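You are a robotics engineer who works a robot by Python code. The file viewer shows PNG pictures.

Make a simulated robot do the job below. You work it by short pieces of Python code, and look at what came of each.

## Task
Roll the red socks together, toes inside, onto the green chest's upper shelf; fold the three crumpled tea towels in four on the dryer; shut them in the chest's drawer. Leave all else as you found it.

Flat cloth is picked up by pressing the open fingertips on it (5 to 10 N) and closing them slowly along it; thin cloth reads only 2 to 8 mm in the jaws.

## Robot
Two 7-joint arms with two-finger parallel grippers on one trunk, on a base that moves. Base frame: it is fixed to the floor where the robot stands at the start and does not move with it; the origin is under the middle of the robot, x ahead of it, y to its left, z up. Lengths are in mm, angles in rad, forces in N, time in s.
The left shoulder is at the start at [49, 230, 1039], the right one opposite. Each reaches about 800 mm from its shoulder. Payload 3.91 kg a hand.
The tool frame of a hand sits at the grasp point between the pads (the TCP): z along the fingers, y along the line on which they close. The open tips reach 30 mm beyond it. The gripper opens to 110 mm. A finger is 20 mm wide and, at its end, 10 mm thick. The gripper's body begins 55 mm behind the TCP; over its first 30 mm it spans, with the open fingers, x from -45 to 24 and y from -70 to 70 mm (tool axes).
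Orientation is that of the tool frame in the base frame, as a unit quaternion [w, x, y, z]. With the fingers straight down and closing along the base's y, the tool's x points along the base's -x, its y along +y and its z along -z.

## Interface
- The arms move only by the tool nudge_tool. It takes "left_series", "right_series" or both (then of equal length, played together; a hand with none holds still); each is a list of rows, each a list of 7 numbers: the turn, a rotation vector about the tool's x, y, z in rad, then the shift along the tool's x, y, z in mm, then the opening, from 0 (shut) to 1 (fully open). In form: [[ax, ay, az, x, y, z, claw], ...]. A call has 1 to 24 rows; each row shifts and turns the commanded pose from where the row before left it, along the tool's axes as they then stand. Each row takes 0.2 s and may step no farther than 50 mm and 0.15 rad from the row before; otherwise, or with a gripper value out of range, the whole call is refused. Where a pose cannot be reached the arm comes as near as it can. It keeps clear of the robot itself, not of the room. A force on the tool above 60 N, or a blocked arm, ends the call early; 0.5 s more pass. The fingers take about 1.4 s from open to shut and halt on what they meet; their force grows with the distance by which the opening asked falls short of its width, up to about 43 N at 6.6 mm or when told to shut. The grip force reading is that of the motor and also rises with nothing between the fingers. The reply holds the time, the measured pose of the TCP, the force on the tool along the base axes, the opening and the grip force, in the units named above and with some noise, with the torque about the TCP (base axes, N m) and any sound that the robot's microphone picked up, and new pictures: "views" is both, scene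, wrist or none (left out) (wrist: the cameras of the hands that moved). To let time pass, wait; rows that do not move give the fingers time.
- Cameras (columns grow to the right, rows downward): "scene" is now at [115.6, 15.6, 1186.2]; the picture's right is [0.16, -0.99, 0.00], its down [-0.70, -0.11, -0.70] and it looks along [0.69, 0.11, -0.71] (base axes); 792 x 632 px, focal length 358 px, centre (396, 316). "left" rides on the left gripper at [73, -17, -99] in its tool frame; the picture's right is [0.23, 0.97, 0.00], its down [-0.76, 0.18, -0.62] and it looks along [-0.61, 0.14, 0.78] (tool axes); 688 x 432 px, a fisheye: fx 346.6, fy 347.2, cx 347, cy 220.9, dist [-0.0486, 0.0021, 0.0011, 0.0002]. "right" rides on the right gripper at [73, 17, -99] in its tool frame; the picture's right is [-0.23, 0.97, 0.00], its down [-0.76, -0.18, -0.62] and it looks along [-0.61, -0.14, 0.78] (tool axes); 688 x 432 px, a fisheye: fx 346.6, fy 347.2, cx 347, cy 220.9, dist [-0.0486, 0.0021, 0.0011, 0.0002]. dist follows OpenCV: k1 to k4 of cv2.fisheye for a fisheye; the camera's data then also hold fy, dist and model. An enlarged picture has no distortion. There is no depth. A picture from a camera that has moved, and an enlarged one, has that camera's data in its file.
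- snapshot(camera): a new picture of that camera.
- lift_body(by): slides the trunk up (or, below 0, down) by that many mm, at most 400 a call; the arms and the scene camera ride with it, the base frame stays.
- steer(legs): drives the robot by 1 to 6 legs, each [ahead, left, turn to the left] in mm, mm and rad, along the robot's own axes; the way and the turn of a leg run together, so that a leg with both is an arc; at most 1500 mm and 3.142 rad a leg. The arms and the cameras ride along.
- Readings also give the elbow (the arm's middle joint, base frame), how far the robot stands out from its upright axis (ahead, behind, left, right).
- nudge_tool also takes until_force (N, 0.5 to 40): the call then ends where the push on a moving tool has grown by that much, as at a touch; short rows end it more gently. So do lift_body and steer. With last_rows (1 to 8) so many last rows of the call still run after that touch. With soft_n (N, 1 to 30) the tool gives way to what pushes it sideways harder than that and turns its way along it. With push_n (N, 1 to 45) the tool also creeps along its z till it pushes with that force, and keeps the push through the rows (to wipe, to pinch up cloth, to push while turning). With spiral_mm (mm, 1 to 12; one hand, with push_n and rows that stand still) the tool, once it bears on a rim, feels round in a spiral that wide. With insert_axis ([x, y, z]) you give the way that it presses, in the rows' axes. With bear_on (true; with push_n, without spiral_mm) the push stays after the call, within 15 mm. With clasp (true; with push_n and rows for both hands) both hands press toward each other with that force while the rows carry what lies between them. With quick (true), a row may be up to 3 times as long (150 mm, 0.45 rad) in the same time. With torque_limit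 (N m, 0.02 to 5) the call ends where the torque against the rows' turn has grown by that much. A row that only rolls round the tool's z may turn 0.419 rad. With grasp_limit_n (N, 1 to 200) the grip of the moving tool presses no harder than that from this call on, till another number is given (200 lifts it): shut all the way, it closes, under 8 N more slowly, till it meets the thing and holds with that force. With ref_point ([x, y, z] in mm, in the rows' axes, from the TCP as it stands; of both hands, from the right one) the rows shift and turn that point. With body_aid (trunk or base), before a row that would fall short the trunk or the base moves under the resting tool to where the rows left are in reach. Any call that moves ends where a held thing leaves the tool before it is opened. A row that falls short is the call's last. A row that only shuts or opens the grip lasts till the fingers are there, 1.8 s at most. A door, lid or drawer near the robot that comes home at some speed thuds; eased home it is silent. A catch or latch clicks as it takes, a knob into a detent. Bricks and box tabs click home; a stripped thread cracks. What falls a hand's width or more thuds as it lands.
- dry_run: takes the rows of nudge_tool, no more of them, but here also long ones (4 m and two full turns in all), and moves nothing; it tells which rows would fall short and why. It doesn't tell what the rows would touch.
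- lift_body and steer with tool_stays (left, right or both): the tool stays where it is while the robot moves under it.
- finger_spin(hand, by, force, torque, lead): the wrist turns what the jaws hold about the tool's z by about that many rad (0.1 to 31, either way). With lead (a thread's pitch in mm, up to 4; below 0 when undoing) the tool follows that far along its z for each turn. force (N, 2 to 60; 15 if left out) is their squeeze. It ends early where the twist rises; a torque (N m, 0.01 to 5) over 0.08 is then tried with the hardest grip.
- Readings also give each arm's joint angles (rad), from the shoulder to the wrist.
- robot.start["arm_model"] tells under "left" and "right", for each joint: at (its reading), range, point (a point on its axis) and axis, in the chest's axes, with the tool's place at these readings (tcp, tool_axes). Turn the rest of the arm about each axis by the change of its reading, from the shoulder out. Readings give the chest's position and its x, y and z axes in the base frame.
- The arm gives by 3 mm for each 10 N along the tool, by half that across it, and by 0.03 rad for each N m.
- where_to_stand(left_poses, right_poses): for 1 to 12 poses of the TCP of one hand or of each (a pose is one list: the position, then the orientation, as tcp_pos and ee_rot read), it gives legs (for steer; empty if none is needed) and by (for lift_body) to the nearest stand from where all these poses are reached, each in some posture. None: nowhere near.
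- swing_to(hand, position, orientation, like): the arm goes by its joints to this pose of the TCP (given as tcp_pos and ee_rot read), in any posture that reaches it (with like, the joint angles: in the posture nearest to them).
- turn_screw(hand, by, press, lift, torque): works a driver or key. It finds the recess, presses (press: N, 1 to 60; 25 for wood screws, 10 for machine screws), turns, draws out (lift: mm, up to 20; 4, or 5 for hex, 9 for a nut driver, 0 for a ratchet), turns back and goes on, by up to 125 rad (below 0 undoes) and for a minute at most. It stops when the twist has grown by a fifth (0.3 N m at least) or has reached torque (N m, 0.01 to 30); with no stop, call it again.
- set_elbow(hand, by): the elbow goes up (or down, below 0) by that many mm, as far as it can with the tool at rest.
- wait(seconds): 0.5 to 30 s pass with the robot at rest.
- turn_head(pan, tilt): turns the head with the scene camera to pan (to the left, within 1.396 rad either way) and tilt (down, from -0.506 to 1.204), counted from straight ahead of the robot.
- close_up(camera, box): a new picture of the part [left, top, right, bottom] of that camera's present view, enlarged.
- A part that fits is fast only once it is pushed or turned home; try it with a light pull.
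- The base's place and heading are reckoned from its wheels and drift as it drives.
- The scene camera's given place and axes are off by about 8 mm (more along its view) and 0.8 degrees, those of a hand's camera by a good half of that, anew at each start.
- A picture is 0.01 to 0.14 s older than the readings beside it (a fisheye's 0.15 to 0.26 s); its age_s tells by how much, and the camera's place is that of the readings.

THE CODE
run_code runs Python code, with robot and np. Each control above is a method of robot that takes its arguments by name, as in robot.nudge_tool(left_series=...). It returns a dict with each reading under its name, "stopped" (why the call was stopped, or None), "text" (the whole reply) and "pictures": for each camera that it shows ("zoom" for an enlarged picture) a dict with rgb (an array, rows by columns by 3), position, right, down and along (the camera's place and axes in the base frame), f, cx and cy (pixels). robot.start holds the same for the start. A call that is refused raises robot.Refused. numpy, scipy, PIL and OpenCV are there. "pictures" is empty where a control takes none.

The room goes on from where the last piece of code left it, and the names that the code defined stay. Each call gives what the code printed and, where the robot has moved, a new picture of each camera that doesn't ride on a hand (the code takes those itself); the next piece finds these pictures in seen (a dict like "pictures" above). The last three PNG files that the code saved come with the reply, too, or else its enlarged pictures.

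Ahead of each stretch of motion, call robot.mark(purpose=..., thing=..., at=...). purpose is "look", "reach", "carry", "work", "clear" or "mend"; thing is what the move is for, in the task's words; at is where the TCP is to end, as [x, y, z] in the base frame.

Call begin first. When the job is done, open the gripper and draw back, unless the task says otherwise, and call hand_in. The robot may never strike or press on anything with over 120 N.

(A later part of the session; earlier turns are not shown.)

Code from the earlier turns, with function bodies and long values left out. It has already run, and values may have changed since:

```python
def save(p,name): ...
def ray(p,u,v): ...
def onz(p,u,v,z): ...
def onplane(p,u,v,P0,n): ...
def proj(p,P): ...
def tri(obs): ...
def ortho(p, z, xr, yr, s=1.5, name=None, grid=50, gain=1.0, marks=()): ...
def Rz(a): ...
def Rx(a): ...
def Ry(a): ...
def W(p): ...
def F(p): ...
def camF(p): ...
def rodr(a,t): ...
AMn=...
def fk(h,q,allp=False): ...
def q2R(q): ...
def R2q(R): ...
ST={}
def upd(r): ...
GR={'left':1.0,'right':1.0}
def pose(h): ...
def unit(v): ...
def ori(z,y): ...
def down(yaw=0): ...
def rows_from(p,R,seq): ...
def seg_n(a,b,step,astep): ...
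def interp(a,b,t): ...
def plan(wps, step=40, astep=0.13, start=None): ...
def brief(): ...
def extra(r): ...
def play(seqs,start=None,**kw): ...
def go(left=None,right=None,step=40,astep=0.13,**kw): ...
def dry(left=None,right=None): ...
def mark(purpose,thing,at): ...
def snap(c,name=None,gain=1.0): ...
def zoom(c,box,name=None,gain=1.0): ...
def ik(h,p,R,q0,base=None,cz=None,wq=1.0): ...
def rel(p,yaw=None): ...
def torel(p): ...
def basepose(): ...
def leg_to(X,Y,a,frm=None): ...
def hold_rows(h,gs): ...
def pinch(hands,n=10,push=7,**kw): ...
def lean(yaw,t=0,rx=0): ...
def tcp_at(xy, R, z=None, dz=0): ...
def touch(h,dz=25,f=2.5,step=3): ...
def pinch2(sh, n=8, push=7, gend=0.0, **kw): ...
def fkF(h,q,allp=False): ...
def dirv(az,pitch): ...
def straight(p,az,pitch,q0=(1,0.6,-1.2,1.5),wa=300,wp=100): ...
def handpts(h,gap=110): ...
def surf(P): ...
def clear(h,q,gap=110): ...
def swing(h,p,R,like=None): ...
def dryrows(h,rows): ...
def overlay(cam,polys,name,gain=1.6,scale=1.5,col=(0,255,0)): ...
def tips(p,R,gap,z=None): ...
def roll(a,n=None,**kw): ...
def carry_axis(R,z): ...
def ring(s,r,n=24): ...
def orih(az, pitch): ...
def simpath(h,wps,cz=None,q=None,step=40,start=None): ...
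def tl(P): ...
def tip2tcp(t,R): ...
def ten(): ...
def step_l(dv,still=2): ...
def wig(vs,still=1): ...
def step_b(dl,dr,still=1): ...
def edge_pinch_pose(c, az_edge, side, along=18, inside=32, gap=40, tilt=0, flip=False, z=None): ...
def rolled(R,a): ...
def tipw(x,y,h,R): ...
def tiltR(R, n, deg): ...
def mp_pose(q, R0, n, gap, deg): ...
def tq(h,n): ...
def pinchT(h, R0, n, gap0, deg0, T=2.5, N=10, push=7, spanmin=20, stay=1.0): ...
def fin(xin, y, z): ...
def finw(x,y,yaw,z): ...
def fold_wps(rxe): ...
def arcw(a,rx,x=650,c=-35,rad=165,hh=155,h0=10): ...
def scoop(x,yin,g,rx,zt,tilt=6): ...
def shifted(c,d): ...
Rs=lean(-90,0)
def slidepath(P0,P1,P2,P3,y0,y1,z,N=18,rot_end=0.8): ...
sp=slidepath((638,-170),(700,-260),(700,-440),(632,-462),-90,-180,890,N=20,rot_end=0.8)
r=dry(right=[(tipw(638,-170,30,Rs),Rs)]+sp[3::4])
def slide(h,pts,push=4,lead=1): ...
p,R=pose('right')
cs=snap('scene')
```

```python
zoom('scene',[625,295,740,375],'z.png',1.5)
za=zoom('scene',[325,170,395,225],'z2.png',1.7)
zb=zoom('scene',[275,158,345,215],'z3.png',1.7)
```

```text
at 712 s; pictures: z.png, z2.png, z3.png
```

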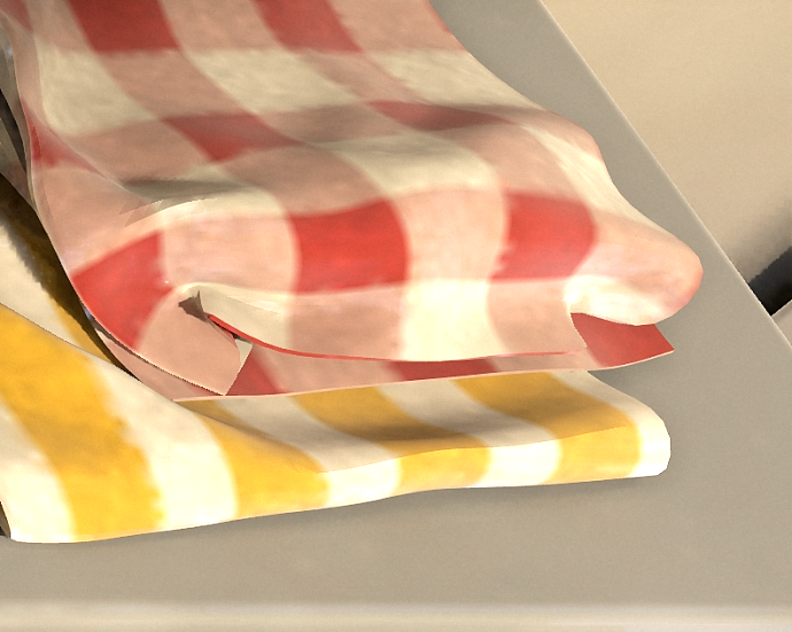

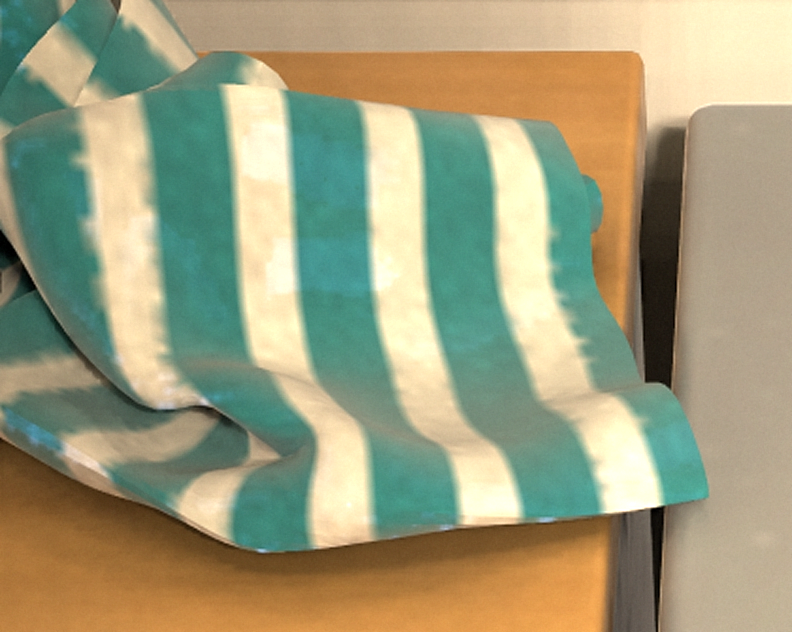

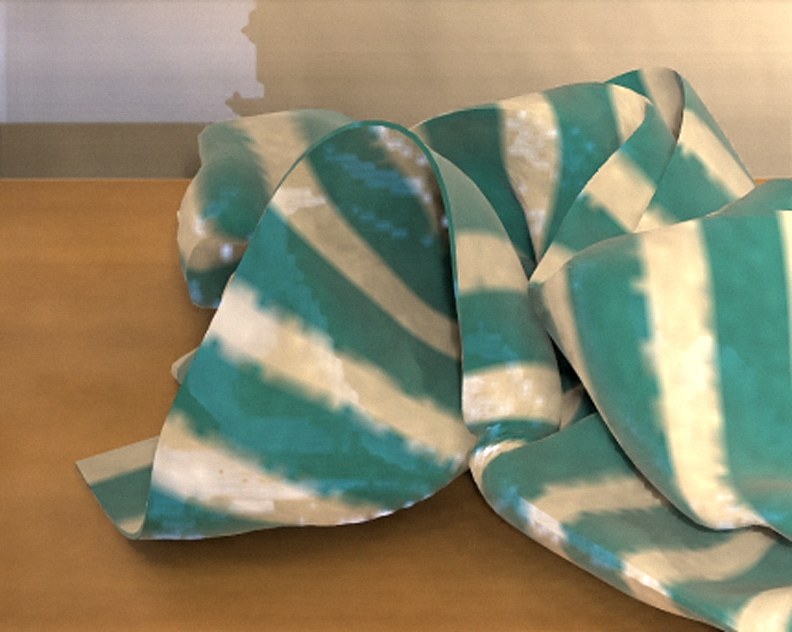

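```python
print({k:v for k,v in ST.items() if 'stands' in k or 'trunk' in k or 'chest' in k})
for z in (853,862,870):
    print(z,[onz(za,u,v,z)[:2].round(0).tolist() for u,v in[(708,496),(668,386),(645,383),(597,275),(560,125),(600,512),(460,527),(262,552)]])
cr=snap('right','r.png');print(proj(cr,np.array([[890,15,860.]])))
```

```text
{'trunk travel left (down, up)': [-411.0, 92.0], 'stands out': [620.0, 300.0, 590.0, 550.0], 'chest position': [121.5, -34.4, 1191.0], 'chest axes': [[0.9635, -0.2676, 0.0], [0.2676, 0.9635, 0.0001], [0.0, 0.0, 1.0]]}
853 [[904.0, 9.0], [940.0, 17.0], [941.0, 22.0], [979.0, 32.0], [1035.0, 41.0], [899.0, 30.0], [894.0, 57.0], [887.0, 94.0]]
862 [[891.0, 9.0], [927.0, 17.0], [928.0, 21.0], [965.0, 31.0], [1020.0, 40.0], [886.0, 29.0], [882.0, 56.0], [875.0, 92.0]]
870 [[880.0, 9.0], [915.0, 16.0], [916.0, 21.0], [953.0, 31.0], [1007.0, 40.0], [875.0, 29.0], [871.0, 55.0], [864.0, 91.0]]
[[-57.16  75.84]]
at 712 s; pictures: r.png
```

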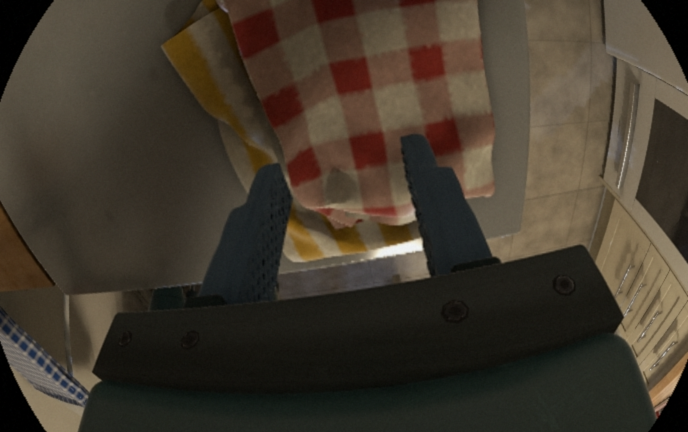

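```python
q0=np.array(ST['right_joint angles'])
for tilt in (22,28,34):
    pA,RA,sA=edge_pinch_pose((905,5),15,+1,along=14,inside=33,gap=43,tilt=tilt)
    for base in [(128,0,0.25),(128,0,0.4),(128,0,0.55),(128,60,0.3),(128,60,0.45)]:
        print(tilt,base,[ (cz,round(float(ik('right',pA,RA,q0,base=base,cz=cz,wq=0.3)[1]),1), round(float(ik('right',pA,RA,q0,base=base,cz=cz,wq=0.3)[0][3]),2)) for cz in (1190,1120)])
print(AMn['right']['rng'])
```

```text
22 (128, 0, 0.25) [(1190, 30.6, 0.13), (1120, 22.4, 0.13)]
22 (128, 0, 0.4) [(1190, 8.5, 0.13), (1120, 1.6, 0.13)]
22 (128, 0, 0.55) [(1190, 0.0, 0.62), (1120, 0.0, 0.76)]
22 (128, 60, 0.3) [(1190, 12.2, 0.13), (1120, 5.2, 0.13)]
22 (128, 60, 0.45) [(1190, 0.0, 0.54), (1120, 0.0, 0.69)]
28 (128, 0, 0.25) [(1190, 19.3, 0.13), (1120, 10.6, 0.13)]
28 (128, 0, 0.4) [(1190, 0.0, 0.39), (1120, 0.0, 0.61)]
28 (128, 0, 0.55) [(1190, 0.0, 0.83), (1120, 0.0, 0.95)]
28 (128, 60, 0.3) [(1190, 0.4, 0.13), (1120, 0.0, 0.52)]
28 (128, 60, 0.45) [(1190, 0.0, 0.78), (1120, 0.0, 0.9)]
34 (128, 0, 0.25) [(1190, 8.1, 0.13), (1120, 0.0, 0.29)]
34 (128, 0, 0.4) [(1190, 0.0, 0.67), (1120, 0.0, 0.82)]
34 (128, 0, 0.55) [(1190, 0.0, 0.98), (1120, 0.0, 1.09)]
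34 (128, 60, 0.3) [(1190, 0.0, 0.6), (1120, 0.0, 0.76)]
34 (128, 60, 0.45) [(1190, 0.0, 0.93), (1120, 0.0, 1.04)]
[[-1.15  2.97]
 [-0.4   2.57]
 [-2.57  2.57]
 [ 0.03  2.51]
 [-2.86  2.86]
 [-2.01  2.01]
 [-3.    3.  ]]
at 712 s; pictures: none, as the robot has not moved
```

```python
pA,RA,sA=edge_pinch_pose((905,5),15,+1,along=14,inside=33,gap=43,tilt=27)
mark('reach','teal tea towel',pA)
r=upd(robot.steer(legs=[leg_to(124,0,0.5)]));extra(r);brief()
w=[(pA+[-25,-25,75],RA,43/110),(pA+[-6,-2,38],RA,43/110)]
r=dry(right=w+[(pA,RA)])
if r['text'].startswith('every') and not ST['stopped']:
    go(right=w,step=35)
    cr=snap('right','r.png',1.4);ortho(cr,858,(840,1020),(-60,160),3.5,'o.png',gain=1.7)
```

```text
> stops so far: 2
left p [ 289.76  564.93 1079.9 ] z [0.32, -0.27, -0.91] y [-0.63, -0.77, 0.0] F [ 0.48  0.13 -0.2 ] gap 42.9 gf 0.1 q [1.28, 1.42, -1.05, 1.68, -1.24, 1.56, -0.93]
right p [ 790.95 -116.82  974.5 ] z [0.01, -0.01, -1.0] y [0.51, -0.86, 0.01] F [ 0.02  0.32 -0.1 ] gap 49.6 gf 0.0 q [1.61, 1.04, -1.72, 1.29, -1.53, 1.46, 0.24]
t 714.5 base [122.84  -4.43] 0.529 chest z 1191.2 stopped None
every row is in reach
  > right joints allow a turn about the tool's z of: [2.443, -3.491]
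  > stops so far: 2
at 716 s; pictures: scene, r.png, o.png
```

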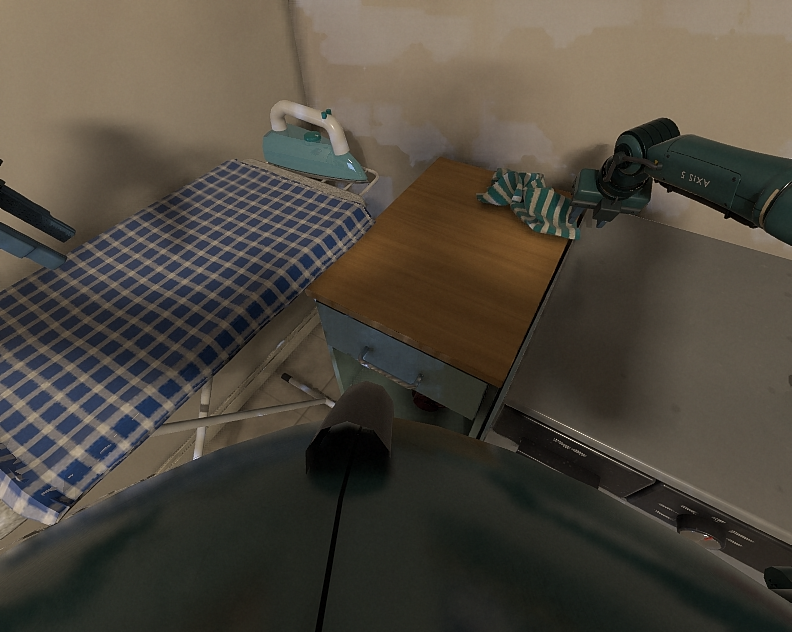

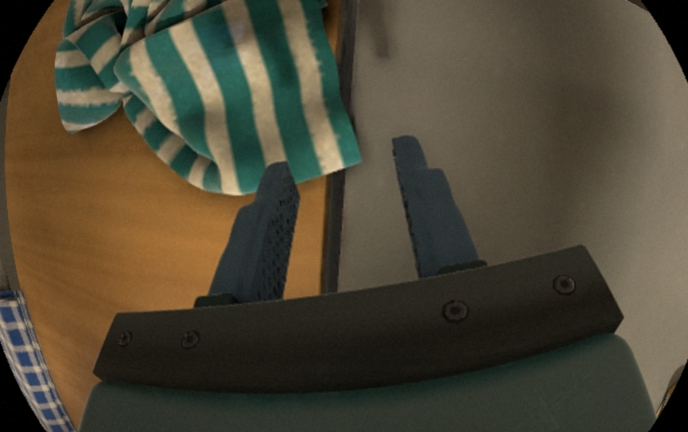

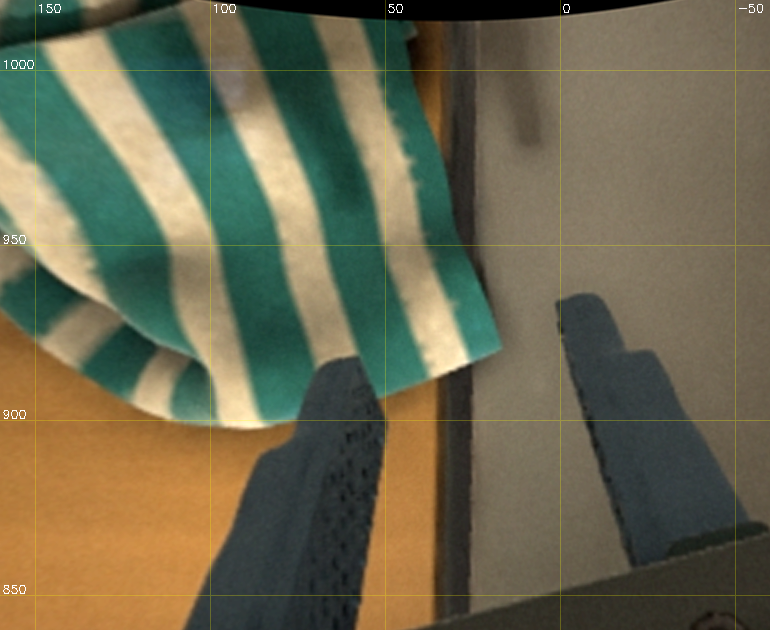

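```python
pA,RA,sA=edge_pinch_pose((920,17),19,+1,along=12,inside=34,gap=43,tilt=26)
r=dry(right=[(pA+[0,0,10],RA),(pA+[0,0,-3],RA)])
if r['text'].startswith('every'):
    go(right=[(pA+[0,0,9],RA,43/110)],step=25)
    touch('right',dz=18,f=3,step=2.5)
    snap('right','r0.png',1.4)
    pinch2({'right':sA},n=8,push=7)
    p,R=pose('right');print(p,ST['right_finger_gap'])
    go(right=[(p+[-8,-6,28],None,0)],step=15)
    brief();snap('right','r.png',1.4)
```

```text
every row is in reach
  > right joints allow a turn about the tool's z of: [2.618, -3.142]
  > stops so far: 2
  > right joints allow a turn about the tool's z of: [2.793, -3.142]
  > stops so far: 2
  > stopped in row 7 (right hand): the force on the tool changed by as much as was asked; the commanded pose now lies on the row's line, as far along as the tool got
STOPPED stopped in row 7 (right hand): the force on the tool changed by as much as was asked; the commanded pose now lies on the row's line, as far along as the tool got
touch right [922.81  31.6  881.8 ] [0.17 0.15 1.7 ]
  > right joints allow a turn about the tool's z of: [2.793, -3.142]
  > stops so far: 2
[918.86  49.8  881.7 ] 4.1
  > right joints allow a turn about the tool's z of: [2.618, -3.316]
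  > stops so far: 2
left p [ 289.67  564.91 1080.3 ] z [0.32, -0.27, -0.91] y [-0.63, -0.77, 0.0] F [0.36 0.2  0.3 ] gap 42.9 gf 0.1 q [1.28, 1.42, -1.05, 1.68, -1.24, 1.56, -0.93]
right p [910.    43.07 905.8 ] z [0.41, 0.14, -0.9] y [0.32, -0.95, 0.0] F [-0.41 -0.01  0.4 ] gap 4.1 gf 43.1 q [1.4, 0.49, -1.64, 0.62, -1.71, 0.93, 0.4]
t 722.3 base [122.84  -4.43] 0.529 chest z 1191.1 stopped None
at 722 s; pictures: scene, r0.png, r.png
```

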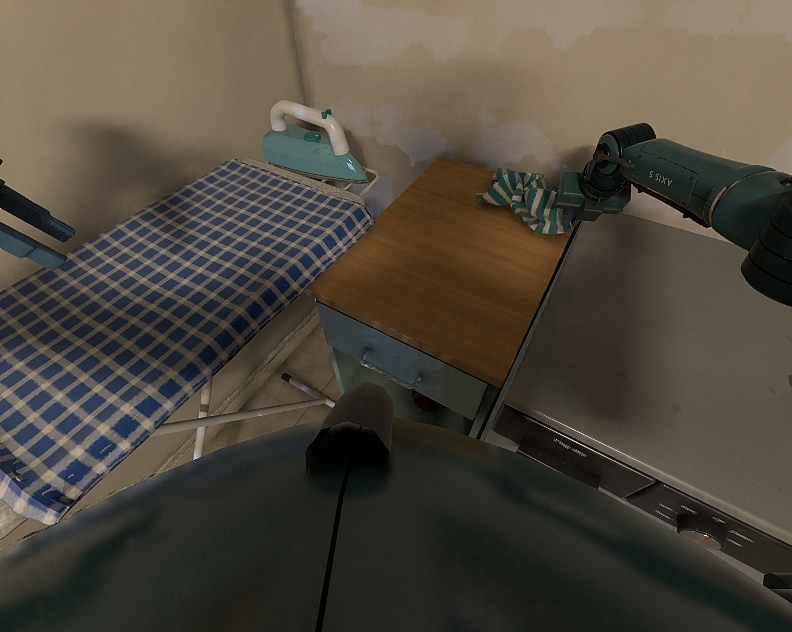

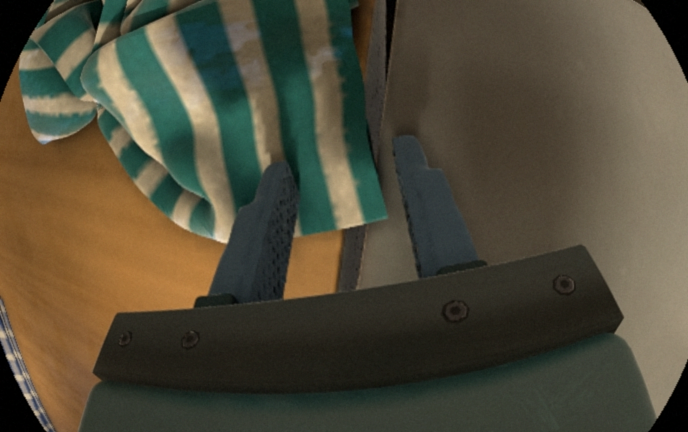

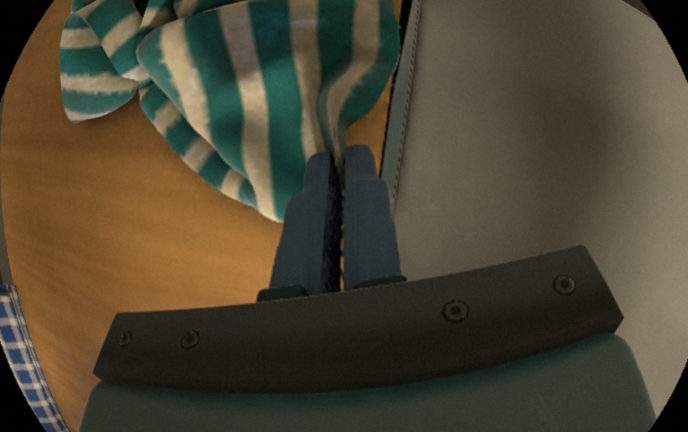

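```python
R1=lean(-160,30);R2=lean(-150,42);R3=lean(-145,52)
w=[(tipw(850,40,130,R1),R1,0),(tipw(760,70,290,R2),R2,0),(tipw(700,120,420,R3),R3,0),(tipw(690,150,490,R3),R3,0)]
r=dry(right=w)
for x in simpath('right',w,step=120): print(x[0].round(),x[1].round(2),round(x[2],1),x[4].round(),x[5].round())
```

```text
every row is in reach
[873.  39. 957.] [ 1.5   0.7  -1.67  1.08 -1.85  1.02  0.67] 0.1 [ 591. -212. 1171.] [ 789.    9. 1125.]
[ 836.   35. 1008.] [ 1.59  0.83 -1.66  1.37 -1.92  1.12  0.82] 0.0 [ 585. -250. 1193.] [ 747.    2. 1173.]
[ 805.   43. 1060.] [ 1.68  0.9  -1.63  1.56 -1.95  1.18  0.87] 0.0 [ 578. -271. 1211.] [ 708.    1. 1218.]
[ 774.   52. 1112.] [ 1.76  0.94 -1.6   1.71 -1.95  1.24  0.9 ] 0.0 [ 572. -284. 1227.] [ 669.   -1. 1262.]
[ 743.   60. 1164.] [ 1.84  0.95 -1.55  1.81 -1.93  1.3   0.91] 0.0 [ 567. -290. 1243.] [ 633.   -4. 1306.]
[ 712.   83. 1227.] [ 1.94  0.9  -1.49  1.85 -1.9   1.36  0.95] 0.0 [ 567. -277. 1267.] [ 595.    8. 1357.]
[ 681.  106. 1290.] [ 2.04  0.81 -1.43  1.84 -1.88  1.41  0.96] 0.0 [ 564. -258. 1295.] [ 558.   21. 1407.]
[ 671.  136. 1360.] [ 2.14  0.64 -1.4   1.61 -1.8   1.5   0.89] 0.0 [ 556. -214. 1334.] [ 548.   51. 1477.]
at 722 s; pictures: scene
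```

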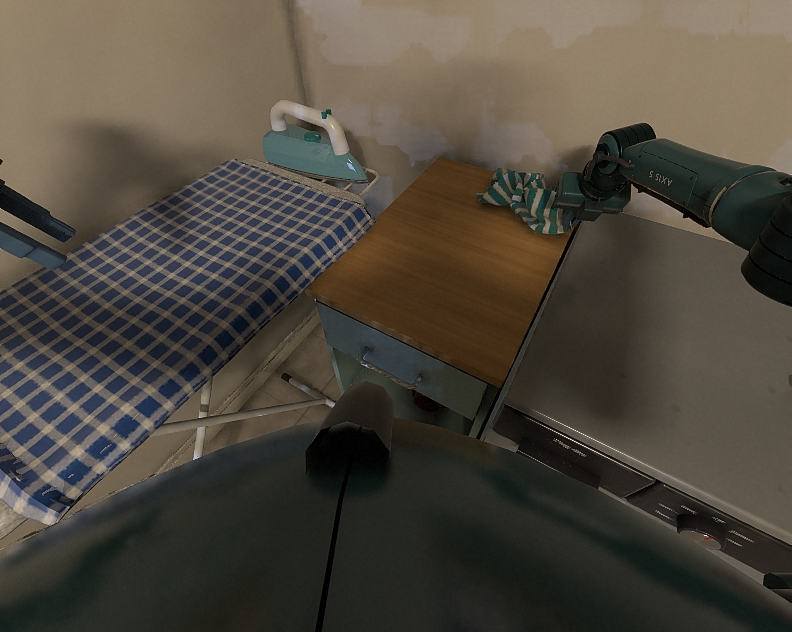

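```python
mark('carry','teal tea towel',w[-1][0])
go(right=w,step=35)
brief();snap('right','r.png',1.4);zoom('scene',[330,20,690,380],'z.png',1.6)
```

```text
> right joints allow a turn about the tool's z of: [2.094, -3.84]
  > stops so far: 2
left p [ 289.67  564.91 1080.3 ] z [0.32, -0.27, -0.91] y [-0.63, -0.77, 0.0] F [ 0.53  0.35 -0.1 ] gap 42.9 gf 0.1 q [1.28, 1.42, -1.05, 1.68, -1.24, 1.56, -0.92]
right p [ 670.79  136.29 1360.9 ] z [0.65, 0.45, -0.61] y [0.57, -0.82, -0.0] F [-0.39  0.31  0.3 ] gap 4.1 gf 42.9 q [2.16, 0.65, -1.42, 1.61, -1.79, 1.48, 0.9]
t 726.4 base [122.84  -4.43] 0.529 chest z 1190.3 stopped None
at 727 s; pictures: scene, r.png, z.png
```

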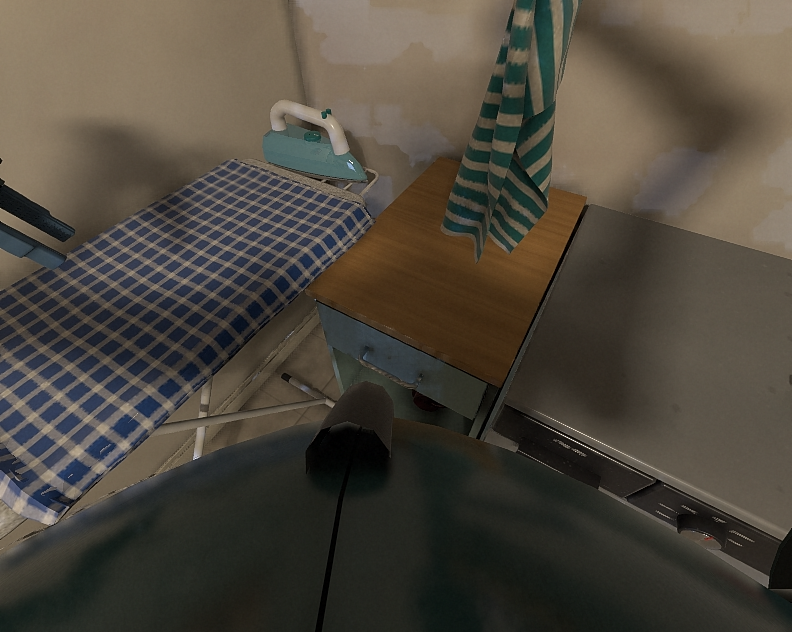

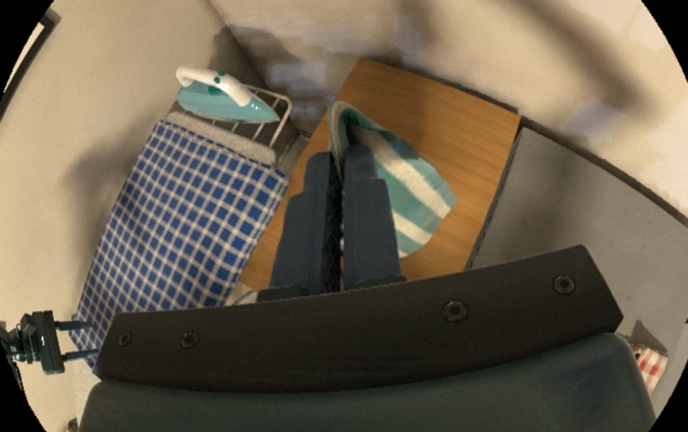

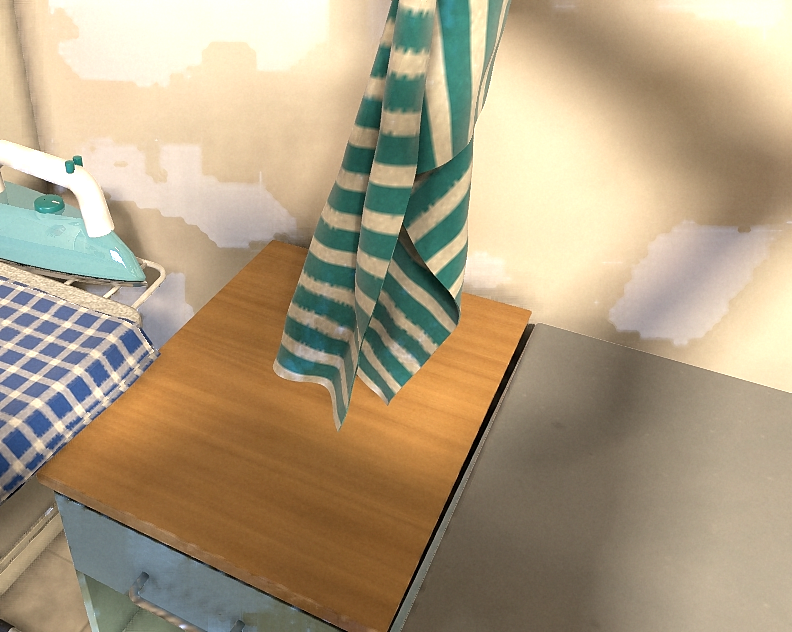

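```python
mark('look','teal tea towel',pose('right')[0])
r=upd(robot.turn_head(pan=-0.25,tilt=0.5))
cs=snap('scene')
uv=proj(cs,np.array([[690,150,1342.],[690,150,852.]]));print(uv)
z1=zoom('scene',[260,60,540,290],'z.png',1.4);z2=zoom('scene',[260,240,540,470],'z2.png',1.5)
```

```text
[[411.56 143.23]
 [405.92 443.33]]
at 729 s; pictures: scene, z.png, z2.png
```

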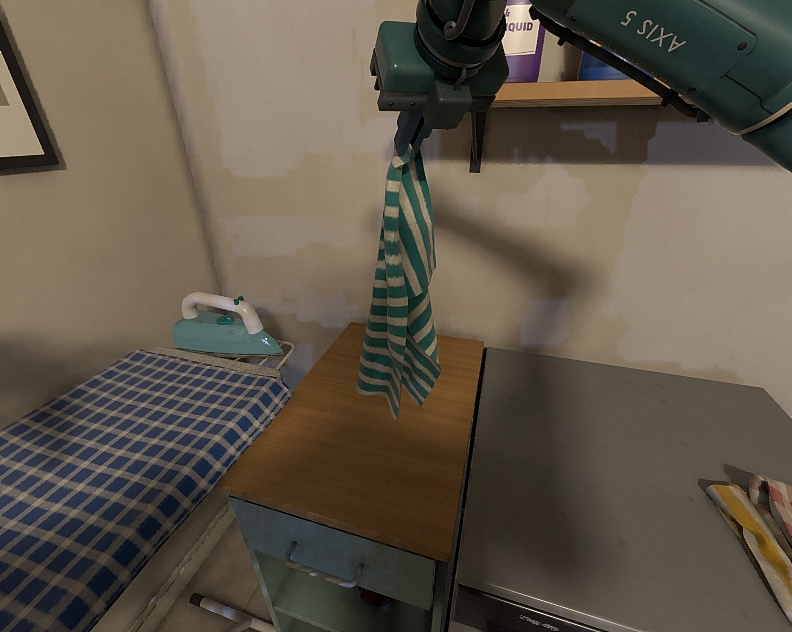

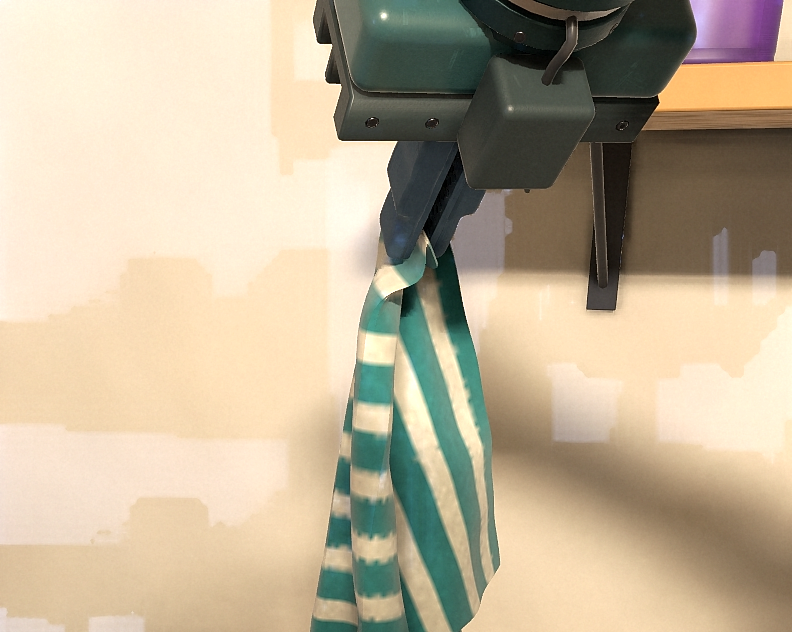

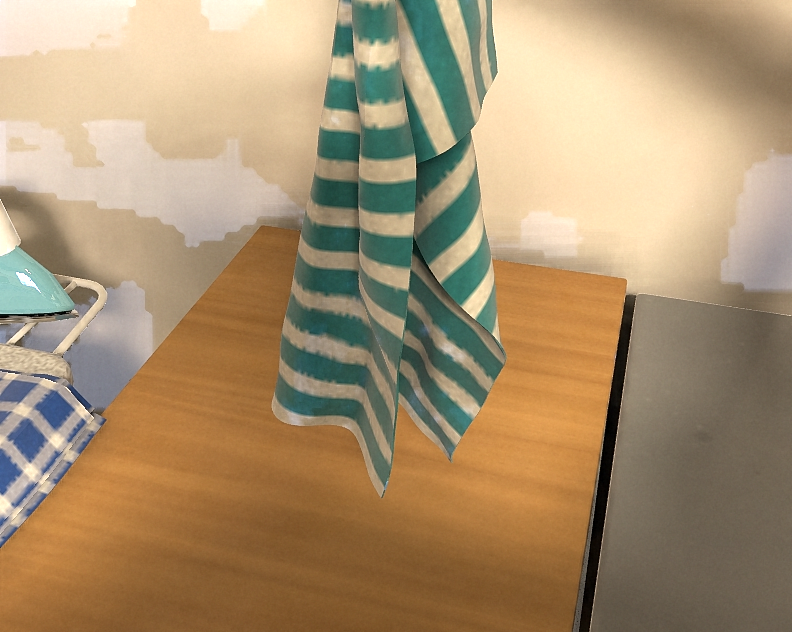

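```python
pt=pose('right');At=pt[0]+pt[1]@[0,0,30];print(At)
for z in (900,915,930,945,960):
    C=onz(z2,382,498,z);print(z,C.round(0),round(np.linalg.norm(C-At)),[onz(z2,u,v,z+dz).round(0).tolist() for u,v,dz in[(352,428,0),(275,415,-15),(452,460,-45)]])
print(cs['position'])
q=np.array(ST['right_joint angles'])
for yaw,t in [(-180,50),(-200,45),(-190,55)]:
  for Y in (0,40,80):
    R=lean(yaw,t);s=ik('right',tipw(670,Y,500,R),R,q,base=(126,-30,0),wq=0.5);print(yaw,t,Y,s[0].round(2),round(s[1],1))
```

```text
[ 690.37  149.27 1341.99]
900 [691. 171. 900.] 443 [[749.0, 210.0, 900.0], [763.0, 274.0, 885.0], [784.0, 145.0, 855.0]]
915 [676. 167. 915.] 428 [[732.0, 204.0, 915.0], [746.0, 267.0, 900.0], [769.0, 141.0, 870.0]]
930 [662. 162. 930.] 413 [[716.0, 199.0, 930.0], [730.0, 259.0, 915.0], [753.0, 138.0, 885.0]]
945 [647. 158. 945.] 399 [[700.0, 193.0, 945.0], [714.0, 252.0, 930.0], [737.0, 135.0, 900.0]]
960 [633. 154. 960.] 386 [[684.0, 188.0, 960.0], [698.0, 245.0, 945.0], [721.0, 132.0, 915.0]]
[ 244.43   40.18 1365.4 ]
-180 50 0 [ 2.24  0.09 -1.46  1.27 -1.79  1.6   1.16] 0.0
-180 50 40 [ 2.25 -0.04 -1.46  1.13 -1.8   1.6   1.16] 0.0
-180 50 80 [ 2.26 -0.19 -1.46  0.96 -1.8   1.58  1.13] 0.0
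-200 45 0 [ 2.28 -0.14 -1.51  0.91 -1.78  1.81  1.28] 0.0
-200 45 40 [ 2.28 -0.31 -1.5   0.68 -1.8   1.8   1.22] 0.0
-200 45 80 [ 2.32 -0.37 -1.57  0.64 -1.71  1.72  1.25] 11.9
-190 55 0 [ 2.27  0.02 -1.51  1.25 -1.88  1.68  1.33] 0.0
-190 55 40 [ 2.27 -0.12 -1.51  1.1  -1.88  1.67  1.32] 0.0
-190 55 80 [ 2.28 -0.27 -1.52  0.9  -1.88  1.65  1.28] 0.0
at 729 s; pictures: none, as the robot has not moved
```

```python
R=lean(-180,52);pt=tipw(690,60,525,R)
print(ik('right',pt,R,q,base=(126,-30,0),wq=0.5))
mark('carry','teal tea towel',pt)
go(right=[(pt,R,0)],step=25,astep=0.1)
r=upd(robot.steer(legs=[leg_to(124,-30,0.0)],tool_stays='right'));extra(r)
r=upd(robot.turn_head(pan=0.1,tilt=0.62))
brief();cs=snap('scene');print(proj(cs,np.array([[660,70,970.]])))
z2=zoom('scene',[260,180,540,410],'z2.png',1.5)
```

```text
(array([ 2.27, -0.16, -1.46,  0.89, -1.82,  1.55,  1.05]), np.float64(0.002328990995637399), np.float64(1.14721796462687e-05))
  > right joints allow a turn about the tool's z of: [1.745, -4.189]
  > stops so far: 2
  > stops so far: 2
left p [ 557.52  374.9  1079.9 ] z [0.14, -0.4, -0.91] y [-0.94, -0.34, 0.0] F [0.8  0.11 0.  ] gap 42.9 gf 0.0 q [1.28, 1.42, -1.05, 1.68, -1.24, 1.56, -0.93]
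right p [ 667.27   56.36 1395.1 ] z [0.79, -0.01, -0.62] y [-0.01, -1.0, -0.0] F [-0.35  0.53  0.7 ] gap 4.1 gf 42.6 q [2.28, -0.15, -1.49, 0.9, -1.79, 1.54, 1.05]
t 737.1 base [125.85 -26.09] -0.006 chest z 1190.8 stopped None
[[363.92 361.17]]
at 737 s; pictures: scene, z2.png
```

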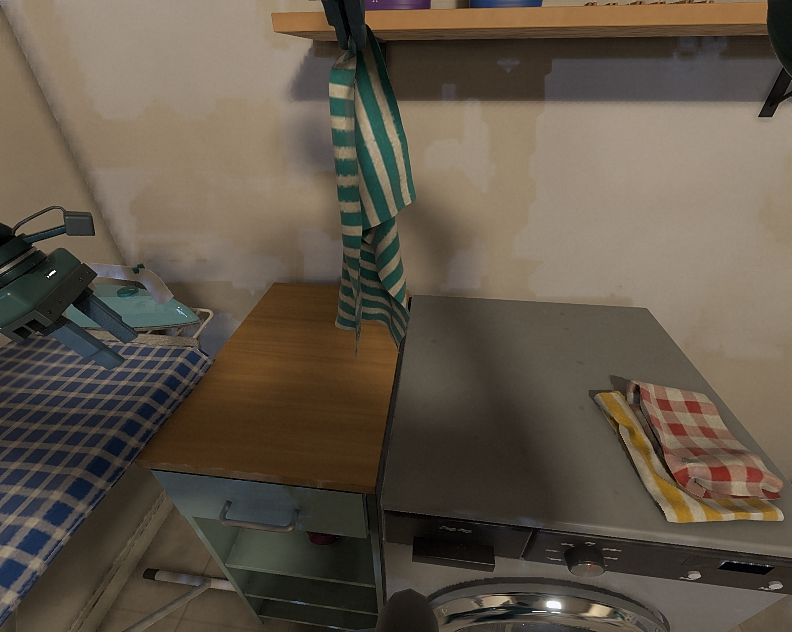

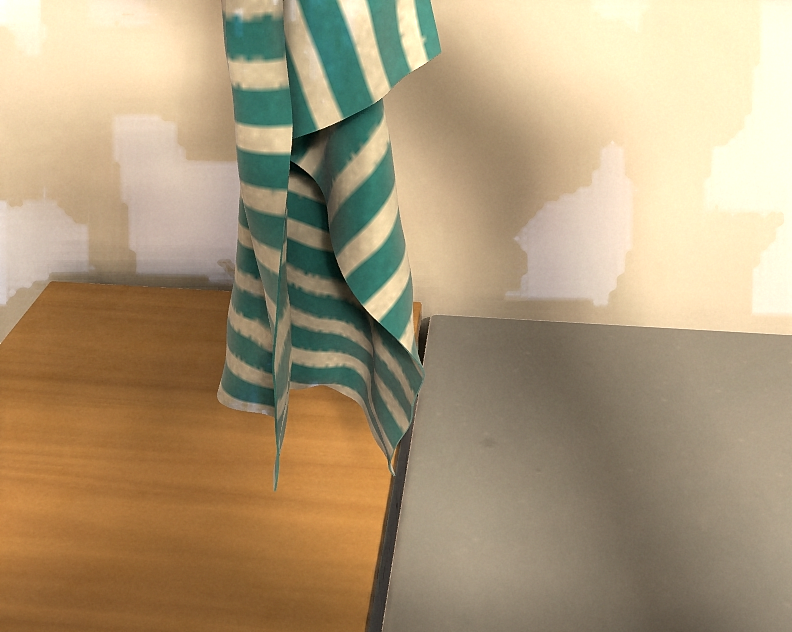

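```python
pt=pose('right');At=pt[0]+pt[1]@[0,0,30];print(At)
for z in (950,965,980,995):
    C=onz(z2,275,492,z);print(z,C.round(0),round(np.linalg.norm(C-At)))
C=onz(z2,275,492,972)
for az,pit in [(10,0),(10,-10),(0,0),(0,-10),(-10,-5)]:
    R=orih(az,pit);pre=C+[0,0,14]-R[:,2]*(30+55);pg=C+[0,0,14]+R[:,2]*2
    w=[(np.array([540,250,1030.]),orih(az-25,-30)),(pre,R),(pg,R)]
    print(az,pit);dry(left=w)
    o=simpath('left',w,step=60);print(o[-3][1].round(2),o[-1][1].round(2),max(x[2] for x in o),o[-3][4].round(),o[-3][5].round())
```

```text
[ 690.89   56.14 1376.6 ]
950 [685.  89. 950.] 428
965 [669.  85. 965.] 413
980 [653.  81. 980.] 399
995 [637.  77. 995.] 386
10 0
left hand would fall short: row 2, 3 (row 2: joint 4, 5 at its end (1 is at the shoulder); short by 182.0 mm and 0.646 rad; another posture of the arm reaches the last pose; with body_aid the robot looks for a place from which the rows are in reach)
[-0.31 -0.34 -0.4   2.09 -1.31 -0.46 -2.33] [-0.   -0.3  -0.27  1.88 -1.1  -0.5  -2.41] 16.928190866827304 [106.  93. 909.] [391.  35. 985.]
10 -10
left hand would fall short: row 2, 3 (row 2: joint 4 at its end (1 is at the shoulder); short by 165.0 mm and 0.489 rad; another posture of the arm reaches the last pose; with body_aid the robot looks for a place from which the rows are in reach)
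[-0.38 -0.37 -0.16  2.19 -2.83  0.27 -0.68] [-0.05 -0.37 -0.    1.92 -2.83  0.32 -0.64] 29.3624682169661 [ 89.  87. 916.] [384. 106. 972.]
0 0
left hand would fall short: row 2, 3 (row 2: the arm would meet the robot's body; short by 88.0 mm and 0.349 rad; another posture of the arm reaches the last pose; with body_aid the robot looks for a place from which the rows are in reach)
[-0.37 -0.37 -0.16  2.17 -2.83  0.23 -0.7 ] [-0.05 -0.37 -0.04  1.91 -2.83  0.27 -0.67] 9.008865872131054 [ 90.  87. 916.] [386. 102. 969.]
0 -10
left hand would fall short: row 2, 3 (row 2: joint 4, 5 at its end (1 is at the shoulder); short by 94.0 mm and 0.297 rad; another posture of the arm reaches the last pose; with body_aid the robot looks for a place from which the rows are in reach)
[-0.33 -0.37 -0.1   2.27 -2.83  0.51 -0.65] [-0.02 -0.37  0.01  1.97 -2.83  0.5  -0.64] 18.465289325504905 [102.  88. 912.] [388. 128. 998.]
-10 -5
left hand would fall short: row 2, 3 (row 2: the arm would meet the robot's body; short by 37.0 mm and 0.14 rad; another posture of the arm reaches the last pose; with body_aid the robot looks for a place from which the rows are in reach)
[-0.3  -0.37 -0.08  2.28 -2.83  0.6  -0.66] [-0.01 -0.37 -0.    1.99 -2.83  0.56 -0.65] 3.2520614469949027 [111.  88. 910.] [ 392.  135. 1007.]
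at 737 s; pictures: scene
```

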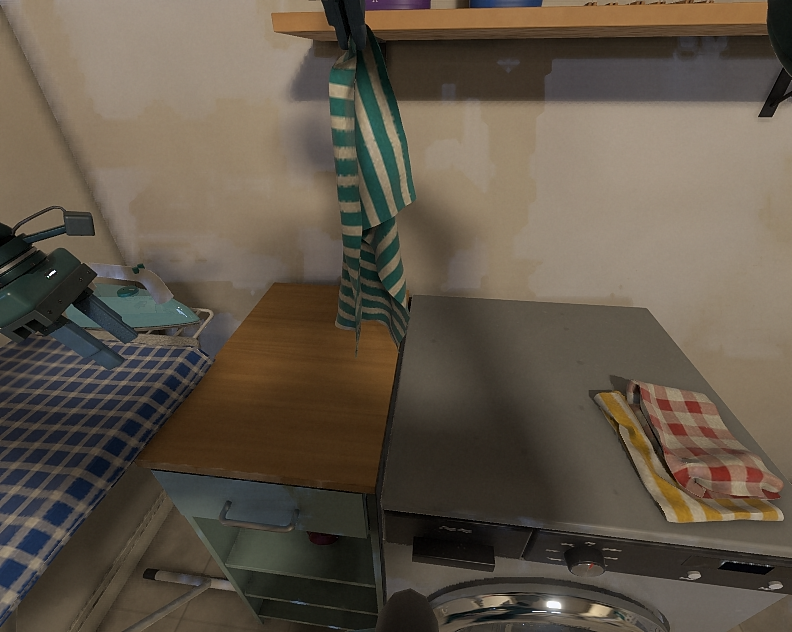

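```python
for yaw,t,X,Y in [(-200,48,700,20),(-205,45,690,0),(-210,45,680,-20)]:
    R=lean(yaw,t);print(yaw,end=' ');dry(right=[(tipw(X,Y,515,R),R)])
for az,pit,Cx in [(-25,0,(672,50,965)),(-30,-5,(672,40,965)),(-35,-5,(665,25,965))]:
    C=np.array(Cx,float);R=orih(az,pit);pre=C+[0,0,14]-R[:,2]*(30+55);pg=C+[0,0,14]+R[:,2]*2
    w=[(pre,R),(pg,R)]
    print(az,pit,end=' ');dry(left=w)
    o=simpath('left',w,step=60);print(o[-3][1].round(2),o[-1][1].round(2),max(x[2] for x in o),o[-3][4].round(),o[-3][5].round())
```

```text
-200 every row is in reach
-205 every row is in reach
-210 every row is in reach
-25 0 every row is in reach
[-0.13  0.26 -0.28  2.15 -2.83  0.37 -0.08] [ 0.12  0.13 -0.33  1.87 -2.83  0.38 -0.13] 0.12423788215873953 [157. 276. 890.] [423. 166. 979.]
-30 -5 every row is in reach
[-0.02  0.44 -0.36  2.17 -2.83  0.48  0.12] [ 0.22  0.27 -0.45  1.88 -2.83  0.47  0.06] 0.0897725224025444 [192. 327. 907.] [ 435.  177. 1003.]
-35 -5 every row is in reach
[ 0.07  0.58 -0.47  2.16 -2.83  0.4   0.26] [ 0.31  0.4  -0.59  1.88 -2.83  0.41  0.2 ] 0.10094069729579362 [214. 365. 929.] [ 441.  182. 1003.]
at 737 s; pictures: scene
```

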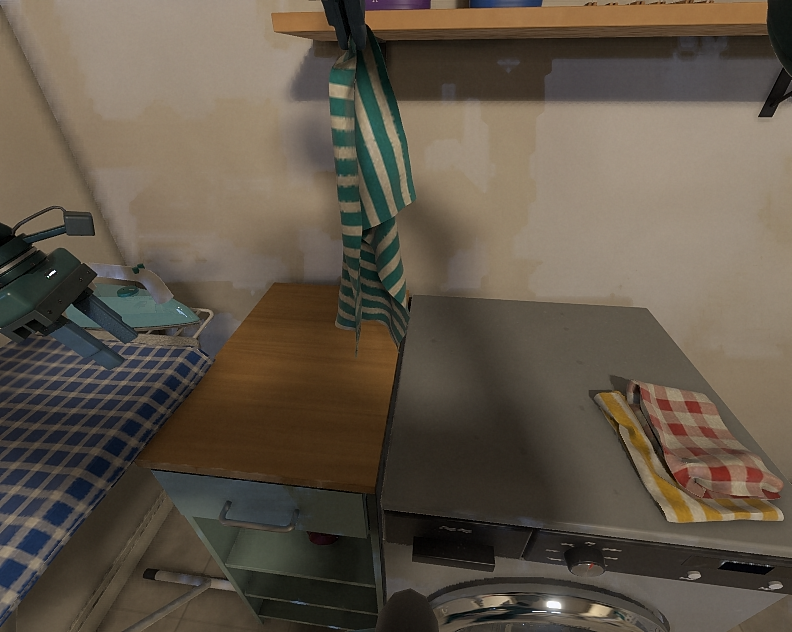

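```python
R=lean(-205,46);RL=orih(-28,-6);C=np.array([670,38,962.])
pre=C+[0,0,20]-RL[:,2]*(30+70)
pl,Rl=pose('left');mid=interp((pl,Rl,0.4),(pre,RL,0.45),0.55)
mark('reach','teal tea towel',C+[0,0,14])
pr,Rr=pose('right');m2=interp((pr,Rr,0),(tipw(692,0,517,R),R,0),0.7)
go(left=[mid],right=[m2],step=30,astep=0.12);print(F(ST['left_elbow']))
e=F(ST['left_elbow'])
if e[2]>990 or e[1]<340:
    go(left=[(pre,RL,0.45)],right=[(tipw(692,0,517,R),R,0)],step=30,astep=0.12);print(F(ST['left_elbow']))
brief();cl=snap('left','l.png',1.3);cs=snap('scene');z2=zoom('scene',[300,230,520,410],'z2.png',1.5)
```

```text
> left joints allow a turn about the tool's z of: [2.793, -3.142]
  > right joints allow a turn about the tool's z of: [1.92, -4.014]
  > stops so far: 2
[ 219.92  508.41 1173.1 ]
  > left joints allow a turn about the tool's z of: [2.967, -1.222]
  > right joints allow a turn about the tool's z of: [1.745, -4.014]
  > stops so far: 2
[170.95 308.82 898.9 ]
left p [581.63  85.78 991.7 ] z [0.88, -0.47, -0.1] y [-0.47, -0.88, -0.0] F [-0.12  1.21  0.  ] gap 48.7 gf 0.0 q [-0.09, 0.38, -0.31, 2.25, -2.86, 0.55, 0.07]
right p [ 672.56    9.63 1389.6 ] z [0.65, -0.3, -0.7] y [-0.42, -0.91, -0.0] F [-0.55  0.89  0.5 ] gap 4.1 gf 42.8 q [2.3, -0.3, -1.58, 0.57, -1.78, 1.78, 1.16]
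t 740.6 base [125.85 -26.09] -0.006 chest z 1190.4 stopped None
at 741 s; pictures: scene, l.png, z2.png
```

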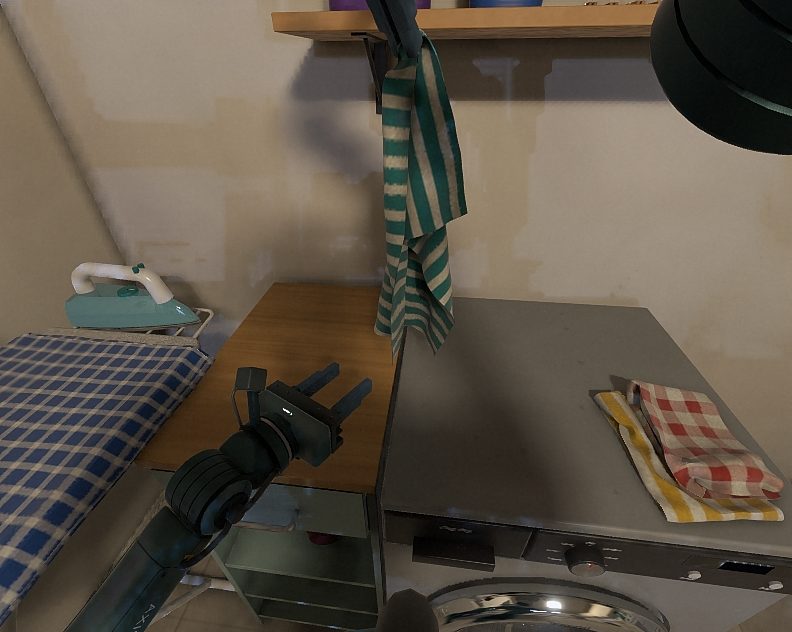

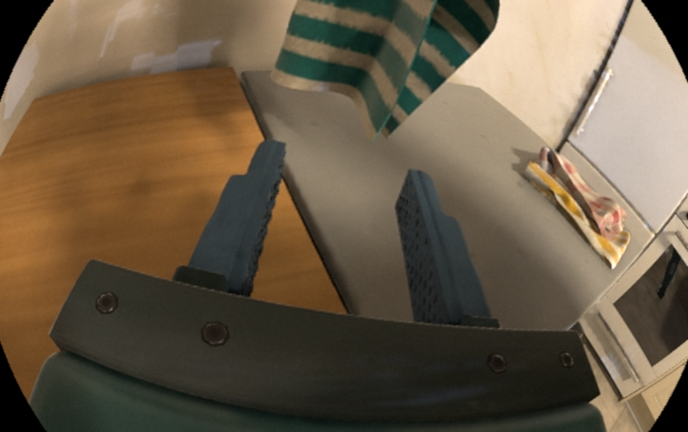

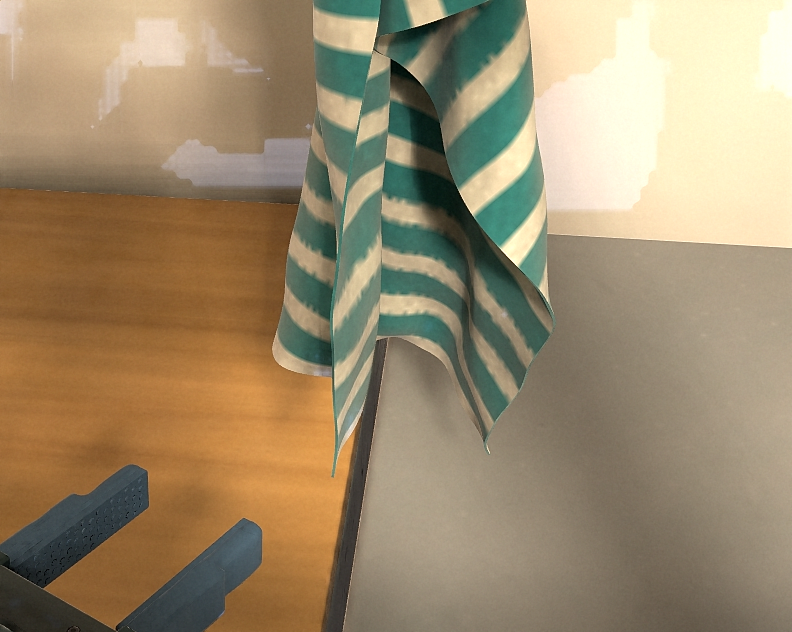

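```python
z1=zoom('left',[290,0,470,170],'z.png',1.4)
z2=zoom('scene',[350,290,440,380],'z2.png',1.5)
```

```text
at 742 s; pictures: z.png, z2.png
```

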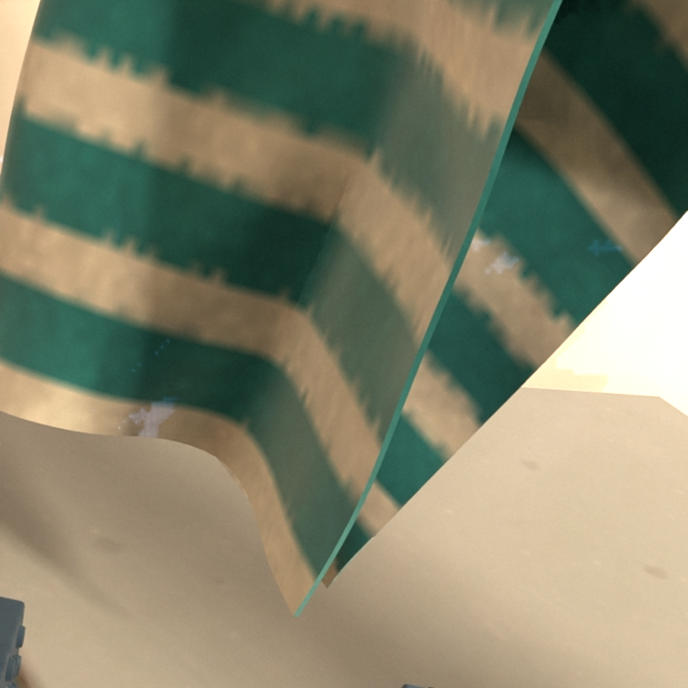

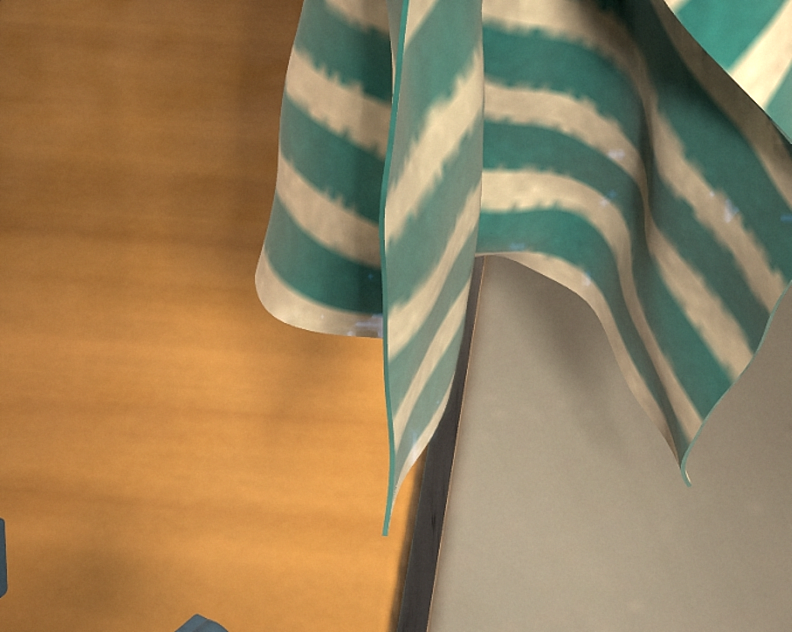

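```python
pl,Rl=pose('left')
print(proj(cs,np.array([pl+Rl@[0,24.3,30],pl+Rl@[0,-24.3,30]])))
zf=zoom('scene',[320,350,390,410],'z3.png',1.6)
print(proj(zf,np.array([pl+Rl@[10,24.3,30],pl+Rl@[-10,24.3,30],pl+Rl@[10,-24.3,30],pl+Rl@[-10,-24.3,30]])))
for d in ([0,0,0],[6,0,0]):
    s2=shifted(z2,d);print(d)
    for a,b in [((296,615),(385,535)),((362,505),(394,452)),((418,345),(390,358)),((447,275),(388,310)),((497,130),(386,240)),((225,462),(452,390))]:
        X,e=tri([(z1,*a),(s2,*b)]);print(X.round(0),np.round(e,1),(Rl.T@(X-pl)).round(0))
```

```text
[[369.62 383.07]
 [342.76 369.53]]
[[552.15 289.56]
 [548.95 405.4 ]
 [266.34 147.96]
 [268.8  261.74]]
[0, 0, 0]
[655.  23. 966.] [1. 1.] [-16.  21.  97.]
[651.  20. 994.] [1.7 1.7] [11. 25. 91.]
[ 650.   21. 1022.] [0.6 0.6] [40. 25. 87.]
[ 649.   21. 1034.] [1.5 1.5] [51. 25. 85.]
[ 649.   22. 1053.] [0.8 0.8] [70. 25. 82.]
[707.  13. 969.] [1.9 1.9] [ -8.   5. 147.]
[6, 0, 0]
[658.  22. 967.] [3.1 3.1] [-15.  20.  99.]
[654.  20. 994.] [3.6 3.6] [12. 25. 94.]
[ 652.   20. 1023.] [2.3 2.3] [41. 25. 89.]
[ 652.   20. 1035.] [3.1 3.1] [52. 25. 88.]
[ 651.   21. 1054.] [2.3 2.3] [72. 25. 85.]
[710.  12. 969.] [0.1 0.1] [ -7.   5. 150.]
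at 742 s; pictures: z3.png
```

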